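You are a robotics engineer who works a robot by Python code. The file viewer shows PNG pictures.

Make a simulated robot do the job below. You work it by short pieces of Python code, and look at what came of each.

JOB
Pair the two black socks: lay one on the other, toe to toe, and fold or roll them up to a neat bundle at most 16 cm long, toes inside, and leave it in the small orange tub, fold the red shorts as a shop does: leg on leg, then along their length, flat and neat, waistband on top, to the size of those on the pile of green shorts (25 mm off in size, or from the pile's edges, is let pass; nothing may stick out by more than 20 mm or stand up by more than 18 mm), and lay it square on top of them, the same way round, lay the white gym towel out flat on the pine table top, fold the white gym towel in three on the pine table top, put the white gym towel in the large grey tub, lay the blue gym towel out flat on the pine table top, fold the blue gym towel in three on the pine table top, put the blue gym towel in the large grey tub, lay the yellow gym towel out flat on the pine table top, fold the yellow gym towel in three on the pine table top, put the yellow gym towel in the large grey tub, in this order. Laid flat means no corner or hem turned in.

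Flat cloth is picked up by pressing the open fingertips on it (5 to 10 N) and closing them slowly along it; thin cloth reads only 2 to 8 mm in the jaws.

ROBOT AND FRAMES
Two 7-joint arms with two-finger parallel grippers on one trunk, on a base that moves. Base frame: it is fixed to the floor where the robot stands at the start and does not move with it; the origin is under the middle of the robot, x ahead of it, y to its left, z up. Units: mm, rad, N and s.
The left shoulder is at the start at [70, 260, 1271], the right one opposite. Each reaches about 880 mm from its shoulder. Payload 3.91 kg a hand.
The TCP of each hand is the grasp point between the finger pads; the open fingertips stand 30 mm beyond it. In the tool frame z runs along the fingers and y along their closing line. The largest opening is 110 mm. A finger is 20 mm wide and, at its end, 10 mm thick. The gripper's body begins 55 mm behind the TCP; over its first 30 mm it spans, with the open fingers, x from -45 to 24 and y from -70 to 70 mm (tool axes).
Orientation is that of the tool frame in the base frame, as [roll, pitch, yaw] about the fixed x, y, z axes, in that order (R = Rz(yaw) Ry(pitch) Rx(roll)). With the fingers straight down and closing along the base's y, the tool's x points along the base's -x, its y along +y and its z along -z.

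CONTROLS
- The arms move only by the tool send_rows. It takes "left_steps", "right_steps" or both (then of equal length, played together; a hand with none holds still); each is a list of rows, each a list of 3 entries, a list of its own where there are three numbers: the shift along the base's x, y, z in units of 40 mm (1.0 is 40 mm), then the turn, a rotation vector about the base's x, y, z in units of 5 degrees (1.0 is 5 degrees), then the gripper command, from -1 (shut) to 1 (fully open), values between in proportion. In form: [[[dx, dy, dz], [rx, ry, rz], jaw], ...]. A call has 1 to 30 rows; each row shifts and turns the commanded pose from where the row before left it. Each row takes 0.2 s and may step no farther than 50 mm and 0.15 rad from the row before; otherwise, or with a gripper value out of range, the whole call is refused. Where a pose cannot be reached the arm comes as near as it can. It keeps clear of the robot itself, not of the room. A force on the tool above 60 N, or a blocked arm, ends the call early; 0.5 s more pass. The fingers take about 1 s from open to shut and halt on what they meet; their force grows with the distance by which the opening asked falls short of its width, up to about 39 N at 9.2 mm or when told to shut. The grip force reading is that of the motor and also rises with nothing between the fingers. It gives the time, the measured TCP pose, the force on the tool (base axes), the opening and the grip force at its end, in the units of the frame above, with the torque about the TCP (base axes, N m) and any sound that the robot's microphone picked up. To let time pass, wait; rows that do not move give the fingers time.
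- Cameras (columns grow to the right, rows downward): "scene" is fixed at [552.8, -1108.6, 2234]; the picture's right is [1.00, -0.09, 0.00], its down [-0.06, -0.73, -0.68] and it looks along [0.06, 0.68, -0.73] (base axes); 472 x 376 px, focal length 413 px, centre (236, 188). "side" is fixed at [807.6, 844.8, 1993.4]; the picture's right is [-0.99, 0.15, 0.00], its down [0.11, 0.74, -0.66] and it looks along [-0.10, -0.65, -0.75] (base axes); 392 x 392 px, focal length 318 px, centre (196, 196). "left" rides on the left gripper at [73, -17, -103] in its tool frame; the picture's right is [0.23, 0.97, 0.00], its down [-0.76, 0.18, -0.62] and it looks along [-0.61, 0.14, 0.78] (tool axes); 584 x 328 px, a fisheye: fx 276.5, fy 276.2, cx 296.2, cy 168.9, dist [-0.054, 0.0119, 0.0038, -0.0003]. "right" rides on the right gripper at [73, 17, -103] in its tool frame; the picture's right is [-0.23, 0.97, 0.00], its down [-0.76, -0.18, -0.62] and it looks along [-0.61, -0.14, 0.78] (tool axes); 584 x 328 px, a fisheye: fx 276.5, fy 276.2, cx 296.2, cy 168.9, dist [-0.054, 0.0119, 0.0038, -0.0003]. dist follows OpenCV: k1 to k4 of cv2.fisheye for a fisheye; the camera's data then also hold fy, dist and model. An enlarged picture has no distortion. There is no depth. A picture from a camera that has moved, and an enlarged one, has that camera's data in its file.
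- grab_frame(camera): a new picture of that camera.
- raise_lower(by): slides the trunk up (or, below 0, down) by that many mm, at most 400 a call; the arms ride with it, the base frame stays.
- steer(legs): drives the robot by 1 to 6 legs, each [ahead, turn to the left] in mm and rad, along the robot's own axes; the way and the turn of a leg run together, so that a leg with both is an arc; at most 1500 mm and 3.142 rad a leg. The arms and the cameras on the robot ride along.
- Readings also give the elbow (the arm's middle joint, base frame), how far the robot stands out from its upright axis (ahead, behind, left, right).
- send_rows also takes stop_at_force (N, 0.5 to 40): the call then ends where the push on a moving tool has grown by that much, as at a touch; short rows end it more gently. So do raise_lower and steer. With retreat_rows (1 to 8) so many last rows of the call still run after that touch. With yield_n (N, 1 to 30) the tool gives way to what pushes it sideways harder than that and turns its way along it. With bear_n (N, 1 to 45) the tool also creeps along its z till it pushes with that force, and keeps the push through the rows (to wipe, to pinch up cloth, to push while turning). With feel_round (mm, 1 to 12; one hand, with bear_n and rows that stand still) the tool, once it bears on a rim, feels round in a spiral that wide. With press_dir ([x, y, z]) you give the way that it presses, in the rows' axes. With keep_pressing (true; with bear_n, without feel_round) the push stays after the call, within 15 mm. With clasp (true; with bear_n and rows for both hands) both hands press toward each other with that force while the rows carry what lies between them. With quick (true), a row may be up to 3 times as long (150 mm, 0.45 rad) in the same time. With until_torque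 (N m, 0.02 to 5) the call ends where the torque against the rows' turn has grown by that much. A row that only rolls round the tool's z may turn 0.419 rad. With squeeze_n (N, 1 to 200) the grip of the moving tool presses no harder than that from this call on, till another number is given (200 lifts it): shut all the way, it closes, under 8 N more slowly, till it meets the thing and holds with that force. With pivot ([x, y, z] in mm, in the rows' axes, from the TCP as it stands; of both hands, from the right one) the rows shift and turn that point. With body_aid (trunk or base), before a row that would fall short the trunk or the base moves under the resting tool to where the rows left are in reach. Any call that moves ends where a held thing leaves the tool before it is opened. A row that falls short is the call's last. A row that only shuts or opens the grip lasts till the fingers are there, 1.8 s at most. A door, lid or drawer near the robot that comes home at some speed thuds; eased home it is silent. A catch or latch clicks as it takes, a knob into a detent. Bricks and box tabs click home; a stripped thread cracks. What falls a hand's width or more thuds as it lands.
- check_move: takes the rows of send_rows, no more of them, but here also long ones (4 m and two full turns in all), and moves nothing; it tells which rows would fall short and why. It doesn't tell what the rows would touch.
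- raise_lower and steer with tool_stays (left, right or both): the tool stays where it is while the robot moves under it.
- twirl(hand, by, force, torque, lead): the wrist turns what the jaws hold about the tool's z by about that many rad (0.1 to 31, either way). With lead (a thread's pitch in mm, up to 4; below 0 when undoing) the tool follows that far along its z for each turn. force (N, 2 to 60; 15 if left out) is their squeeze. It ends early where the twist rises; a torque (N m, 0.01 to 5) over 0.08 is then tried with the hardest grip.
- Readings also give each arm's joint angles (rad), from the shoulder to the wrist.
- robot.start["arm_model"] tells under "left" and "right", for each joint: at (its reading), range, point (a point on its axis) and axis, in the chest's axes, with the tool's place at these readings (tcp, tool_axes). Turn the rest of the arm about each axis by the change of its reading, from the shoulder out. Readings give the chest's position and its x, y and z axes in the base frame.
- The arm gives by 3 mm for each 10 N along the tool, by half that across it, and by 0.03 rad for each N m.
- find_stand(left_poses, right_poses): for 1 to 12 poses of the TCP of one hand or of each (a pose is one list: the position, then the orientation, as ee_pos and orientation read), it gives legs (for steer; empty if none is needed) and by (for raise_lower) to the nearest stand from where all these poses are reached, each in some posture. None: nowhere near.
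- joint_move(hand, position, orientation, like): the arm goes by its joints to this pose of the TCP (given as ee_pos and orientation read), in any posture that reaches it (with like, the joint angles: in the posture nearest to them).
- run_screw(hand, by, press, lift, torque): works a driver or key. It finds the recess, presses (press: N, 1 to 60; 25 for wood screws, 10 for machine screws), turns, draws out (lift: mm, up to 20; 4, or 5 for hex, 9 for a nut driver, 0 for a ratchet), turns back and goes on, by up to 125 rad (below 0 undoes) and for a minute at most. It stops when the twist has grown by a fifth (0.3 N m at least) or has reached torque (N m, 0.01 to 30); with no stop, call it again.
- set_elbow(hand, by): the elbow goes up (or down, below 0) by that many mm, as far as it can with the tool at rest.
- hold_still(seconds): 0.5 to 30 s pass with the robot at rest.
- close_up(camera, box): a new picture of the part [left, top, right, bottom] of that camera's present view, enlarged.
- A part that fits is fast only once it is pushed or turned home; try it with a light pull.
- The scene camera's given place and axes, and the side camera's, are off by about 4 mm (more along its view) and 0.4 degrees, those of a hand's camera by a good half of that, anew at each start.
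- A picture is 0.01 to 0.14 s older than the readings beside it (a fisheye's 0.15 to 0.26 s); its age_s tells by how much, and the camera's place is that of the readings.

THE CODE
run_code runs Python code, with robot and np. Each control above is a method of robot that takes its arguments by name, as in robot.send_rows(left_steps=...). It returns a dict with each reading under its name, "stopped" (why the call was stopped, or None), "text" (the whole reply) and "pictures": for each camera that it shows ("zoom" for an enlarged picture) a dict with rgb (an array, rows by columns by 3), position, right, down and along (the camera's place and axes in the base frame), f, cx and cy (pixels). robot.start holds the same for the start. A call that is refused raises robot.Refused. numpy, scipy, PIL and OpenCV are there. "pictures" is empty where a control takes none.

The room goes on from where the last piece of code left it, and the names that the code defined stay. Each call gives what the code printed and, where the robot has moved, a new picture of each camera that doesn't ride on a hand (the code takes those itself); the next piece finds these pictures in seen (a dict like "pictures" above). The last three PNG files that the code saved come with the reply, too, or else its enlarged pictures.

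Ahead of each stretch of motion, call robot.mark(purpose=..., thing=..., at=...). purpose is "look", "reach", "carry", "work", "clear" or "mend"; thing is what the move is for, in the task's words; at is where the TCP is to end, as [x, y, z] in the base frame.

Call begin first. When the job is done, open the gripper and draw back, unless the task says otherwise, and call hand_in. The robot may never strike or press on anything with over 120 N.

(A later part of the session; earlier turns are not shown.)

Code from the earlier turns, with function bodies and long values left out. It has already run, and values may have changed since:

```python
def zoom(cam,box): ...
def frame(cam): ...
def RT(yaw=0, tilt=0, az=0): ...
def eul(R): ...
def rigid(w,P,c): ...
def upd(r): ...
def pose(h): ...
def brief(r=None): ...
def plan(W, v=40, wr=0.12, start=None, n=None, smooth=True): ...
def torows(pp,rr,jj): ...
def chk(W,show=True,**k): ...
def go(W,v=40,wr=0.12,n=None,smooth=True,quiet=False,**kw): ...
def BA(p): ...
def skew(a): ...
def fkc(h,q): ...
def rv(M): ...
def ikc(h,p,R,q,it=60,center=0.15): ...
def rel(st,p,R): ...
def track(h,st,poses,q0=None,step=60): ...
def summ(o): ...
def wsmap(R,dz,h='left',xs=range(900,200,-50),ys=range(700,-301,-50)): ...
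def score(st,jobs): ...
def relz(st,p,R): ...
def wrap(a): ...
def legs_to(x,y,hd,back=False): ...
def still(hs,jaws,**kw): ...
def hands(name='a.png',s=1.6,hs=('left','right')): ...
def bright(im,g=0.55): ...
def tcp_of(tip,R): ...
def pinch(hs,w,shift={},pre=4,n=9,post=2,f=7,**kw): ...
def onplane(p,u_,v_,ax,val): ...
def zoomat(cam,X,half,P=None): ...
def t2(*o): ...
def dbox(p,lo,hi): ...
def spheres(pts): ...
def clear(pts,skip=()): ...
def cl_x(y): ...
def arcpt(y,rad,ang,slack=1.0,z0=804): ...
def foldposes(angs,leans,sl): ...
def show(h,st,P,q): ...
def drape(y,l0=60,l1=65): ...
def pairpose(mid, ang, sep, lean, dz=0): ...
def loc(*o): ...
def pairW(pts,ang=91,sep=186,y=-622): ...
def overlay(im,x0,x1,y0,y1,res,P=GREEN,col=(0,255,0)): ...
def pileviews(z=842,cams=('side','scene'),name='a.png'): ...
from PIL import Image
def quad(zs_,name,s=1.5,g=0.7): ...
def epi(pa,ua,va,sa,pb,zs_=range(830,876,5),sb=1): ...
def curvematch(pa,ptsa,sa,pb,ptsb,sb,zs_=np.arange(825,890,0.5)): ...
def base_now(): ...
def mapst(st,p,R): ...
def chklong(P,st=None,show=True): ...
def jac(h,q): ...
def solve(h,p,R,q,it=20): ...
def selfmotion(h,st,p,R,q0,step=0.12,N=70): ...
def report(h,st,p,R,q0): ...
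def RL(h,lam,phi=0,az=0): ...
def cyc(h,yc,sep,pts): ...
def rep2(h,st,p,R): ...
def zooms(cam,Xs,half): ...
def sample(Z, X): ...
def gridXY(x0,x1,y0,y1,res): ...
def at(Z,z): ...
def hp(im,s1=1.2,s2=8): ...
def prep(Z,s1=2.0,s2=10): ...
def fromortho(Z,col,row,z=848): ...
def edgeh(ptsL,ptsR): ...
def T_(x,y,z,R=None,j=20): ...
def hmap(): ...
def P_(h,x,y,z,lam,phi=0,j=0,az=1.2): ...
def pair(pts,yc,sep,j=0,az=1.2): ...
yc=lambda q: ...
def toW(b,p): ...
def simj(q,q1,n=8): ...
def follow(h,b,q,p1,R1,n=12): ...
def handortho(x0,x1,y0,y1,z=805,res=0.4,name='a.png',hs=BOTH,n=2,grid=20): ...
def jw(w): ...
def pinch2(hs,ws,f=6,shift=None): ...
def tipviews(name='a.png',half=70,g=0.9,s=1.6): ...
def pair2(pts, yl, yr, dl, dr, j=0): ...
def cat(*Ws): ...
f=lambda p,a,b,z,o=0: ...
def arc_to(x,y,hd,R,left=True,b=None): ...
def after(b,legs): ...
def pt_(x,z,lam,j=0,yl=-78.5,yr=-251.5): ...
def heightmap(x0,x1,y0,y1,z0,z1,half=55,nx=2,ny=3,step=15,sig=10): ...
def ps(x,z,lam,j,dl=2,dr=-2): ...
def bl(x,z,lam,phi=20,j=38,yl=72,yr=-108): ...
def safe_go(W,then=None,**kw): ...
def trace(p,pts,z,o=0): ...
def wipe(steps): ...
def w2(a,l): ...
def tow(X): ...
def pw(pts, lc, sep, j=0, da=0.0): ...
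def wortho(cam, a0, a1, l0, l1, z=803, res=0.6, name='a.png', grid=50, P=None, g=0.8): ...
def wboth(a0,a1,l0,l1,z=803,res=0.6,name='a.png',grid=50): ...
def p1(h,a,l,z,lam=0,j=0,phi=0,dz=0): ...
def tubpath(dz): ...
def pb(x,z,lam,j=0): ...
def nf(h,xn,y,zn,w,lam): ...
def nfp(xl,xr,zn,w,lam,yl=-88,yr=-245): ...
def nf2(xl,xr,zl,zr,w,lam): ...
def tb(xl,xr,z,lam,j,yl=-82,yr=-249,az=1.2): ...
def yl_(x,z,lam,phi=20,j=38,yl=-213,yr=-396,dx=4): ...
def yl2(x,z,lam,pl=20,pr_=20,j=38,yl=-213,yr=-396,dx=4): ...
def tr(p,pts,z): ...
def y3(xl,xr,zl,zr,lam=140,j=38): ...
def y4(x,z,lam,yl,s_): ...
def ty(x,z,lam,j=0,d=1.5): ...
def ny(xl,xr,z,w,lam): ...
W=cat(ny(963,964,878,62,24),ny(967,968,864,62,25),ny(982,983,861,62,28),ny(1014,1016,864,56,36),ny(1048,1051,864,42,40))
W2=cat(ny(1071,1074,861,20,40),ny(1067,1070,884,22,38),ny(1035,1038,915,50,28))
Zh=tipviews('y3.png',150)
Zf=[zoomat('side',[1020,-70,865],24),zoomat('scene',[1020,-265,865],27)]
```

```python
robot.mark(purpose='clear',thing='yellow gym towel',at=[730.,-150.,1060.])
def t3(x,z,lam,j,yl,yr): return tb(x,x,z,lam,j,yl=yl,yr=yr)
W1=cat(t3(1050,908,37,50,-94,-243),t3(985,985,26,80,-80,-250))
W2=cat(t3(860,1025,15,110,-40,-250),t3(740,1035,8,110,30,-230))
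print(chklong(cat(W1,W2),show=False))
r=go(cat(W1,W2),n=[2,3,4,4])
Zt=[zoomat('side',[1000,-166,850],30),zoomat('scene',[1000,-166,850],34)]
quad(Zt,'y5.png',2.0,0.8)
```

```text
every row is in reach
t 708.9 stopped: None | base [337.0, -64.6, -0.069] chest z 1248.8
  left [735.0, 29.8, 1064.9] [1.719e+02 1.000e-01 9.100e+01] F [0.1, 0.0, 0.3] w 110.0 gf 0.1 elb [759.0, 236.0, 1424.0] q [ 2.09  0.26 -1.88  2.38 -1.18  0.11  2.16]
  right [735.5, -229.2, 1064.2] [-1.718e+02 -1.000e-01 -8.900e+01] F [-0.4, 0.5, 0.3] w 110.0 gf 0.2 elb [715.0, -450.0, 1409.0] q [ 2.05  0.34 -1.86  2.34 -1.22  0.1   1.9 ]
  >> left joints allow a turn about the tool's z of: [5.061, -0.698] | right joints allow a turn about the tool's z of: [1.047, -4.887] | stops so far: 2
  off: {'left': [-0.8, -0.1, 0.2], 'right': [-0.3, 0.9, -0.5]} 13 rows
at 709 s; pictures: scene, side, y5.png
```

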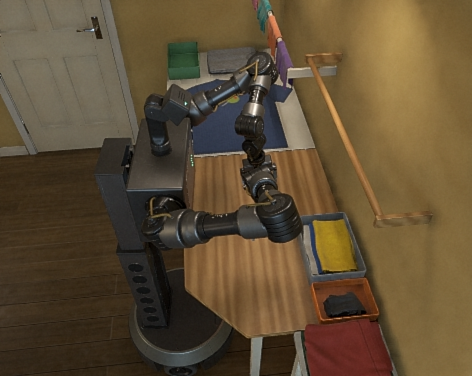

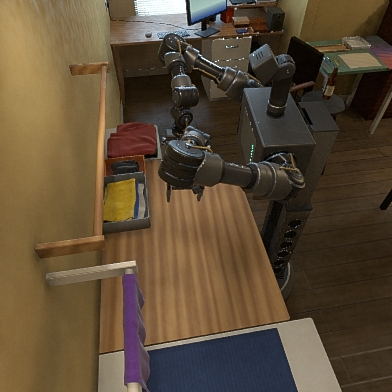

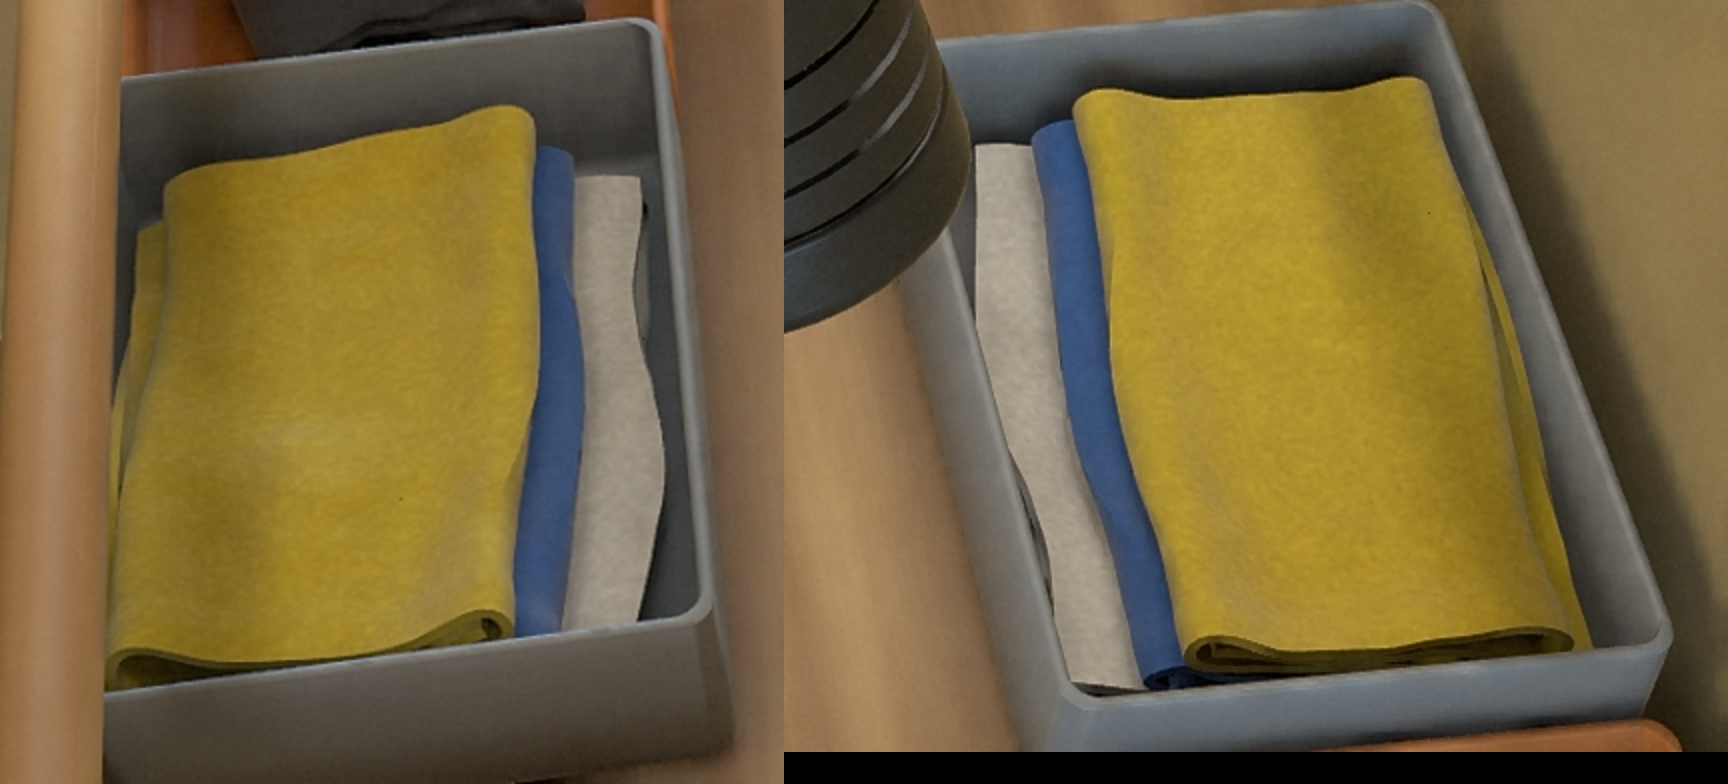

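```python
r=upd(robot.hold_still(seconds=1.0))
S=frame('scene'); D=frame('side')
Z=[zoom('scene',[300,265,390,335]),zoom('side',[95,110,170,185])]
quad(Z,'f1.png',2.0,0.75)
Z=[zoom('scene',[285,300,400,376])]
quad(Z,'f2.png',2.2,0.75)
s0=robot.start['pictures']
im=np.vstack([np.hstack([s0['scene']['rgb'],S['rgb']]),np.pad(np.hstack([s0['side']['rgb'],D['rgb']]),((0,0),(0,160),(0,0)))])
Image.fromarray(im.astype(np.uint8)).resize((im.shape[1]*2,im.shape[0]*2),Image.BICUBIC).save('f3.png')
```

```text
at 710 s; pictures: scene, side, f1.png, f2.png, f3.png
```

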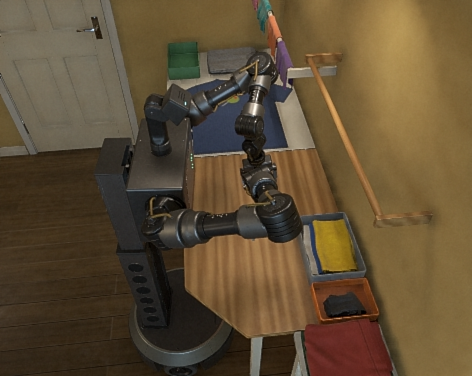

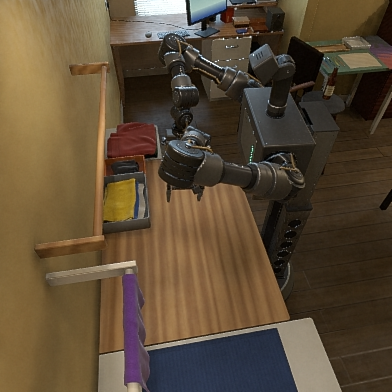

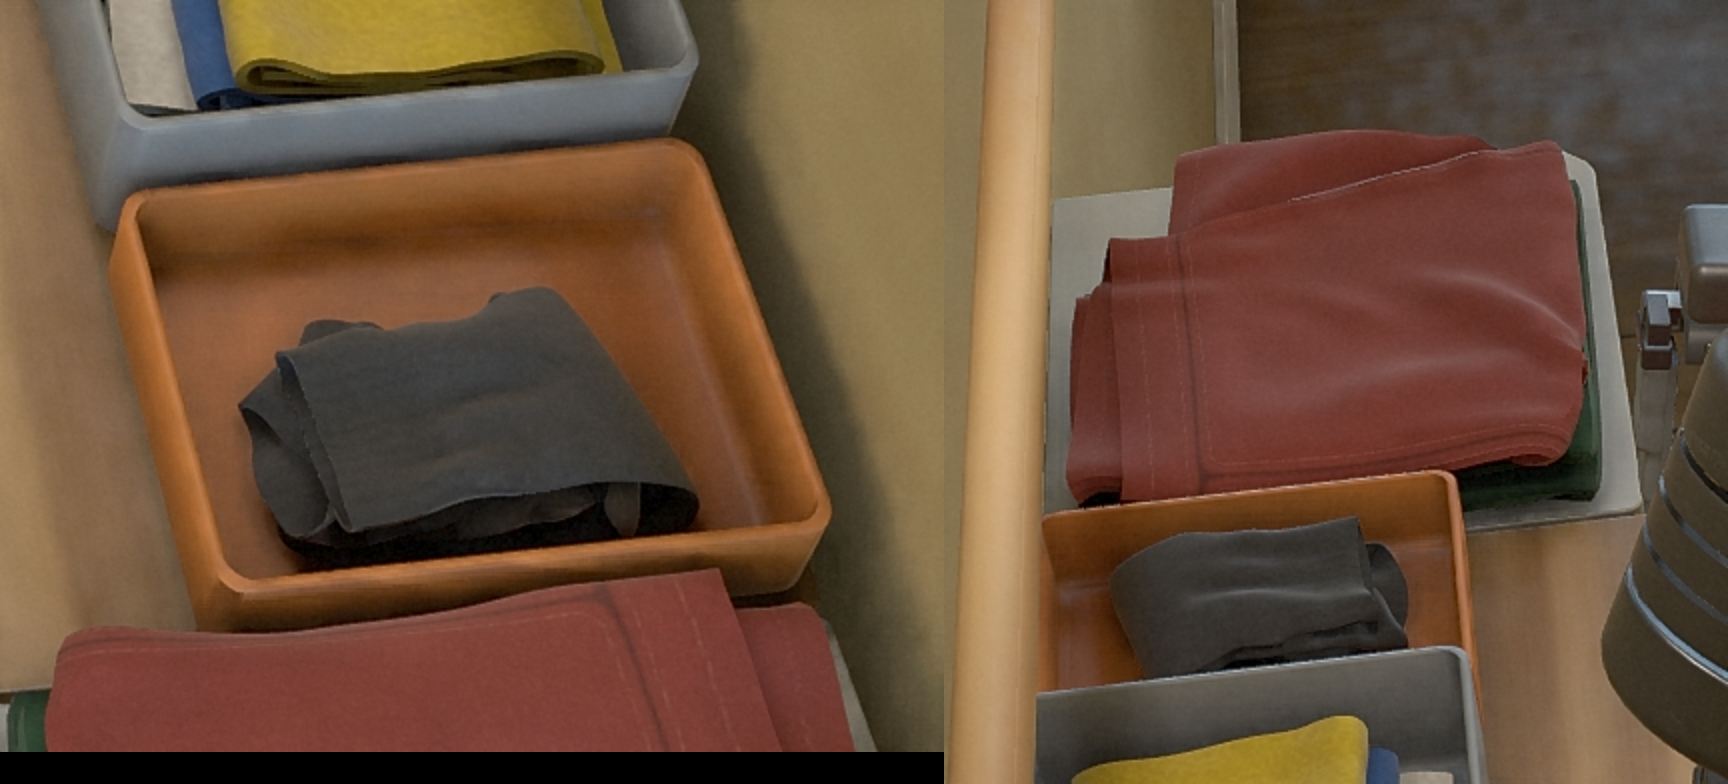

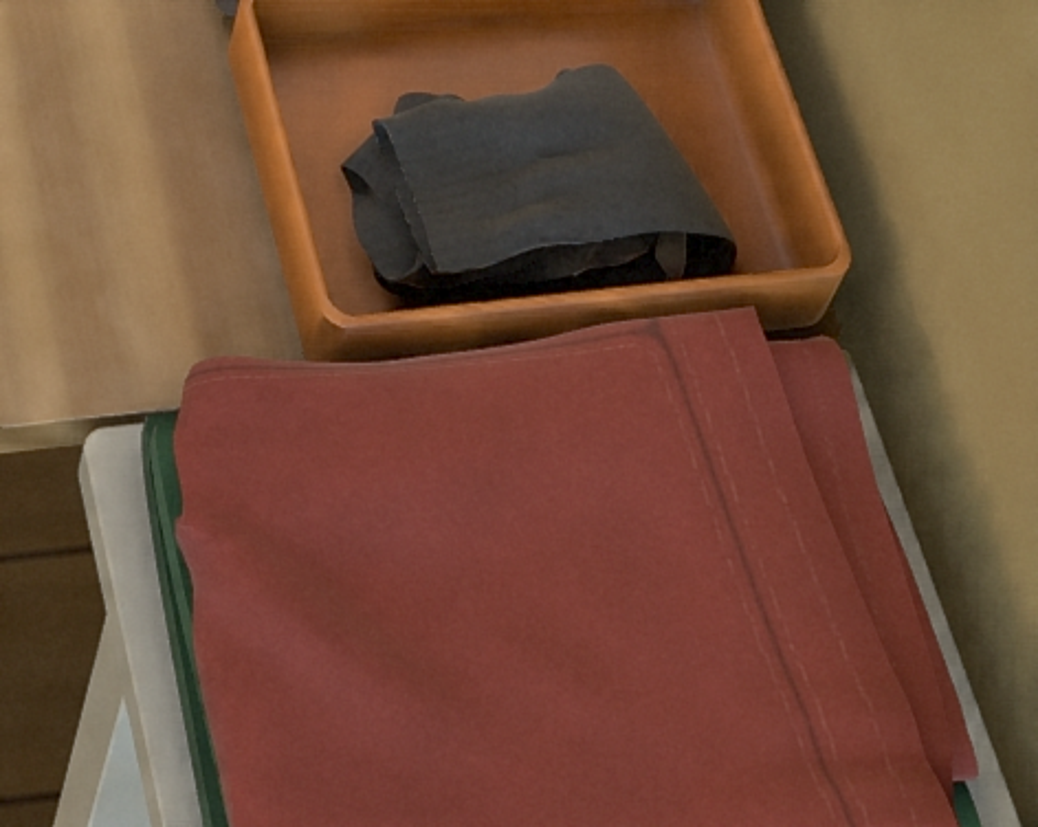

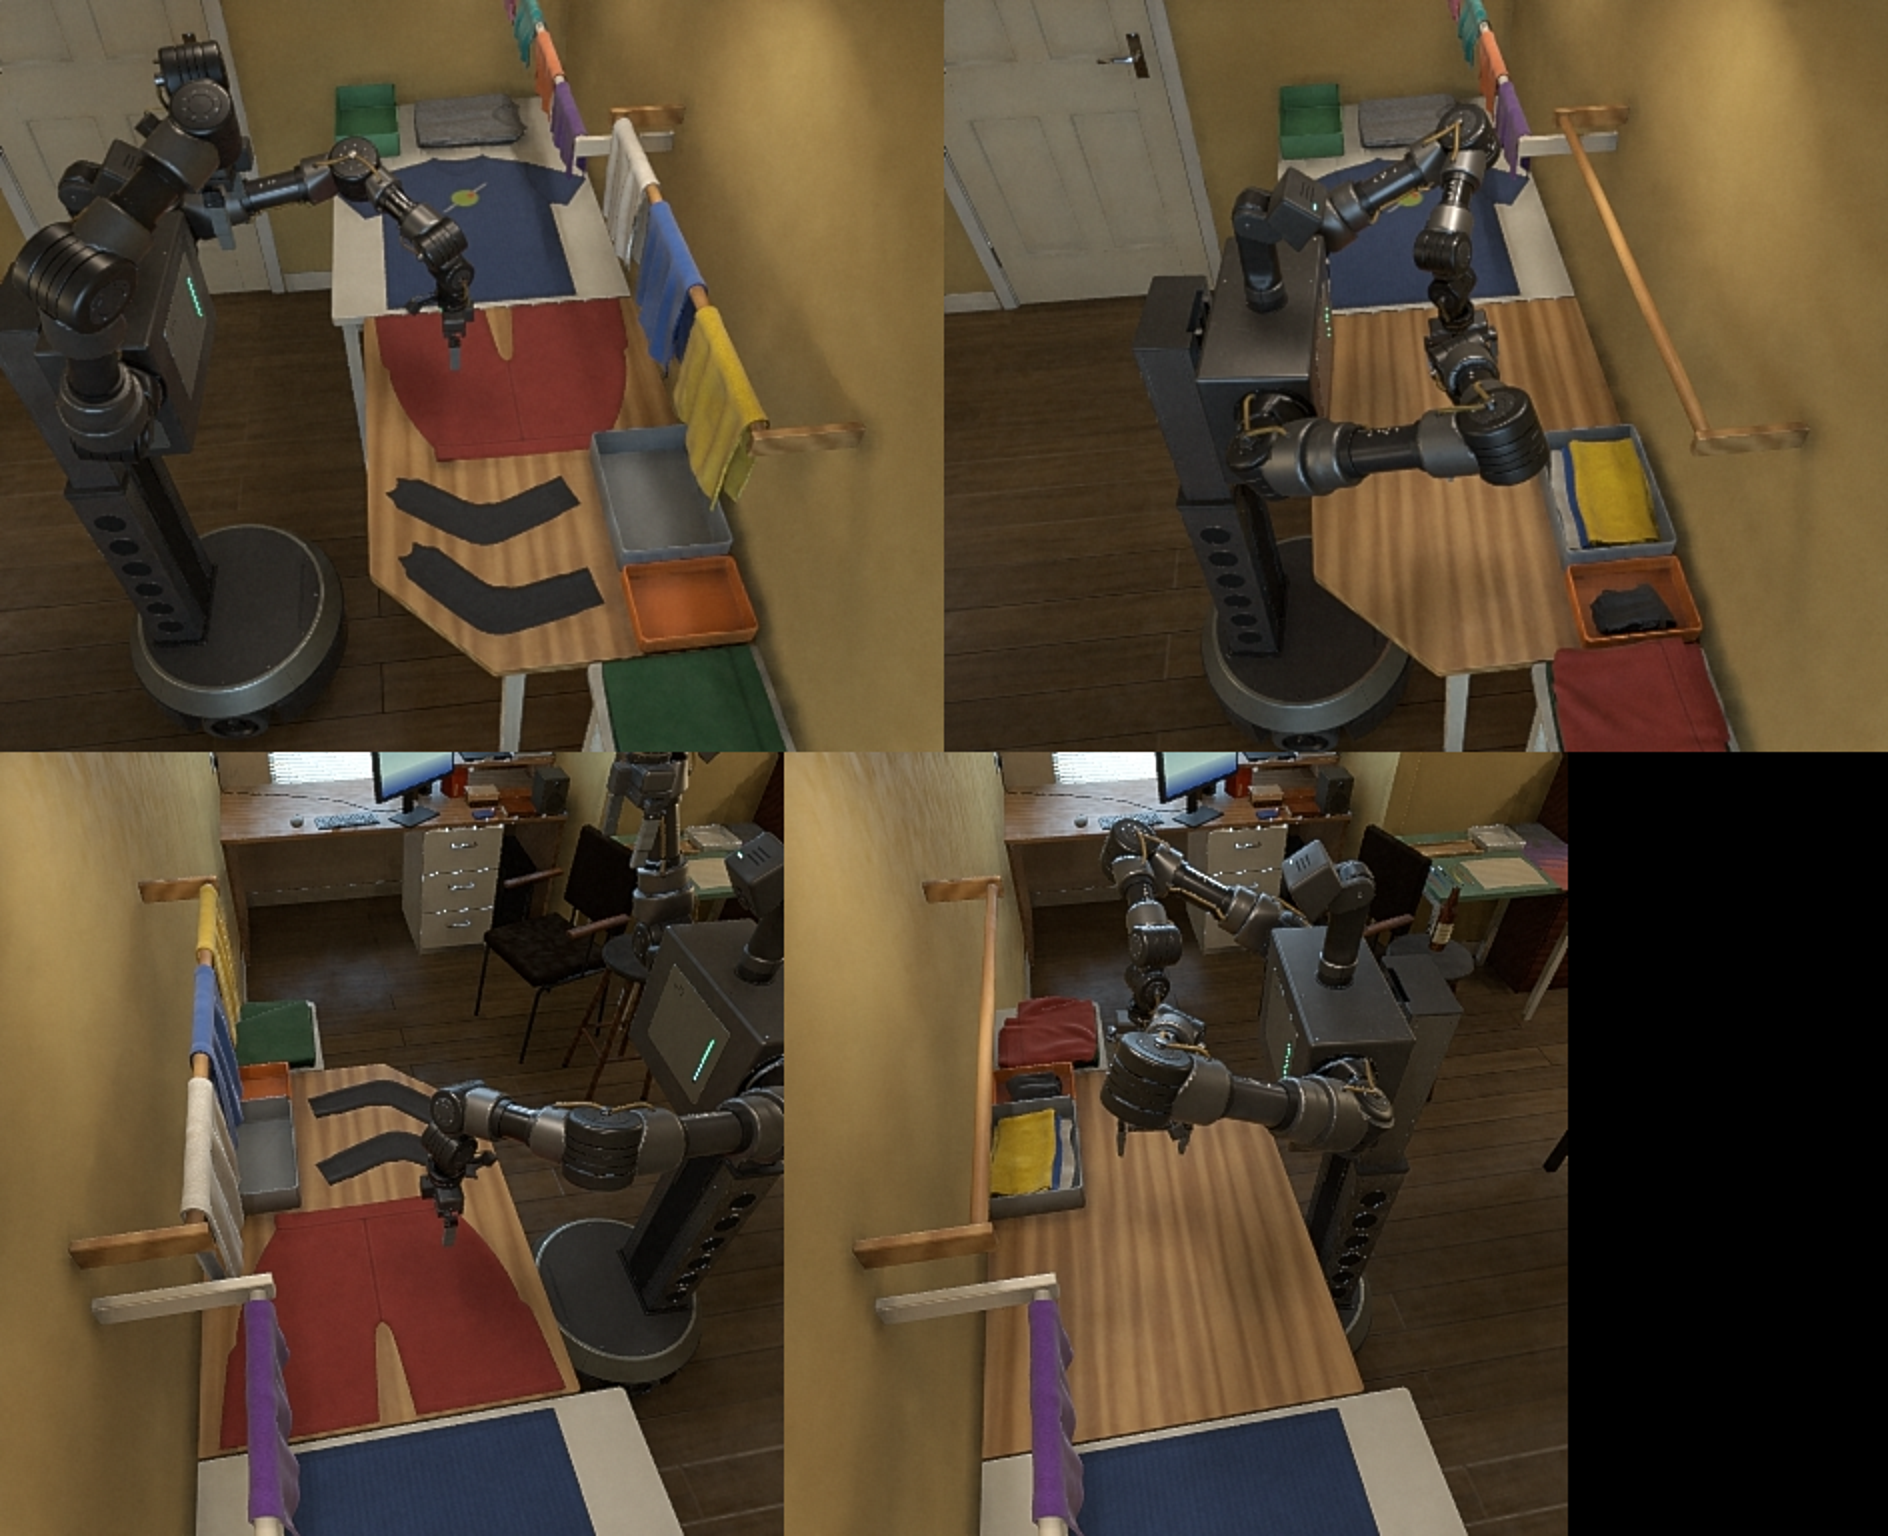

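Request:
hand_in()

```text
Handed in.
```

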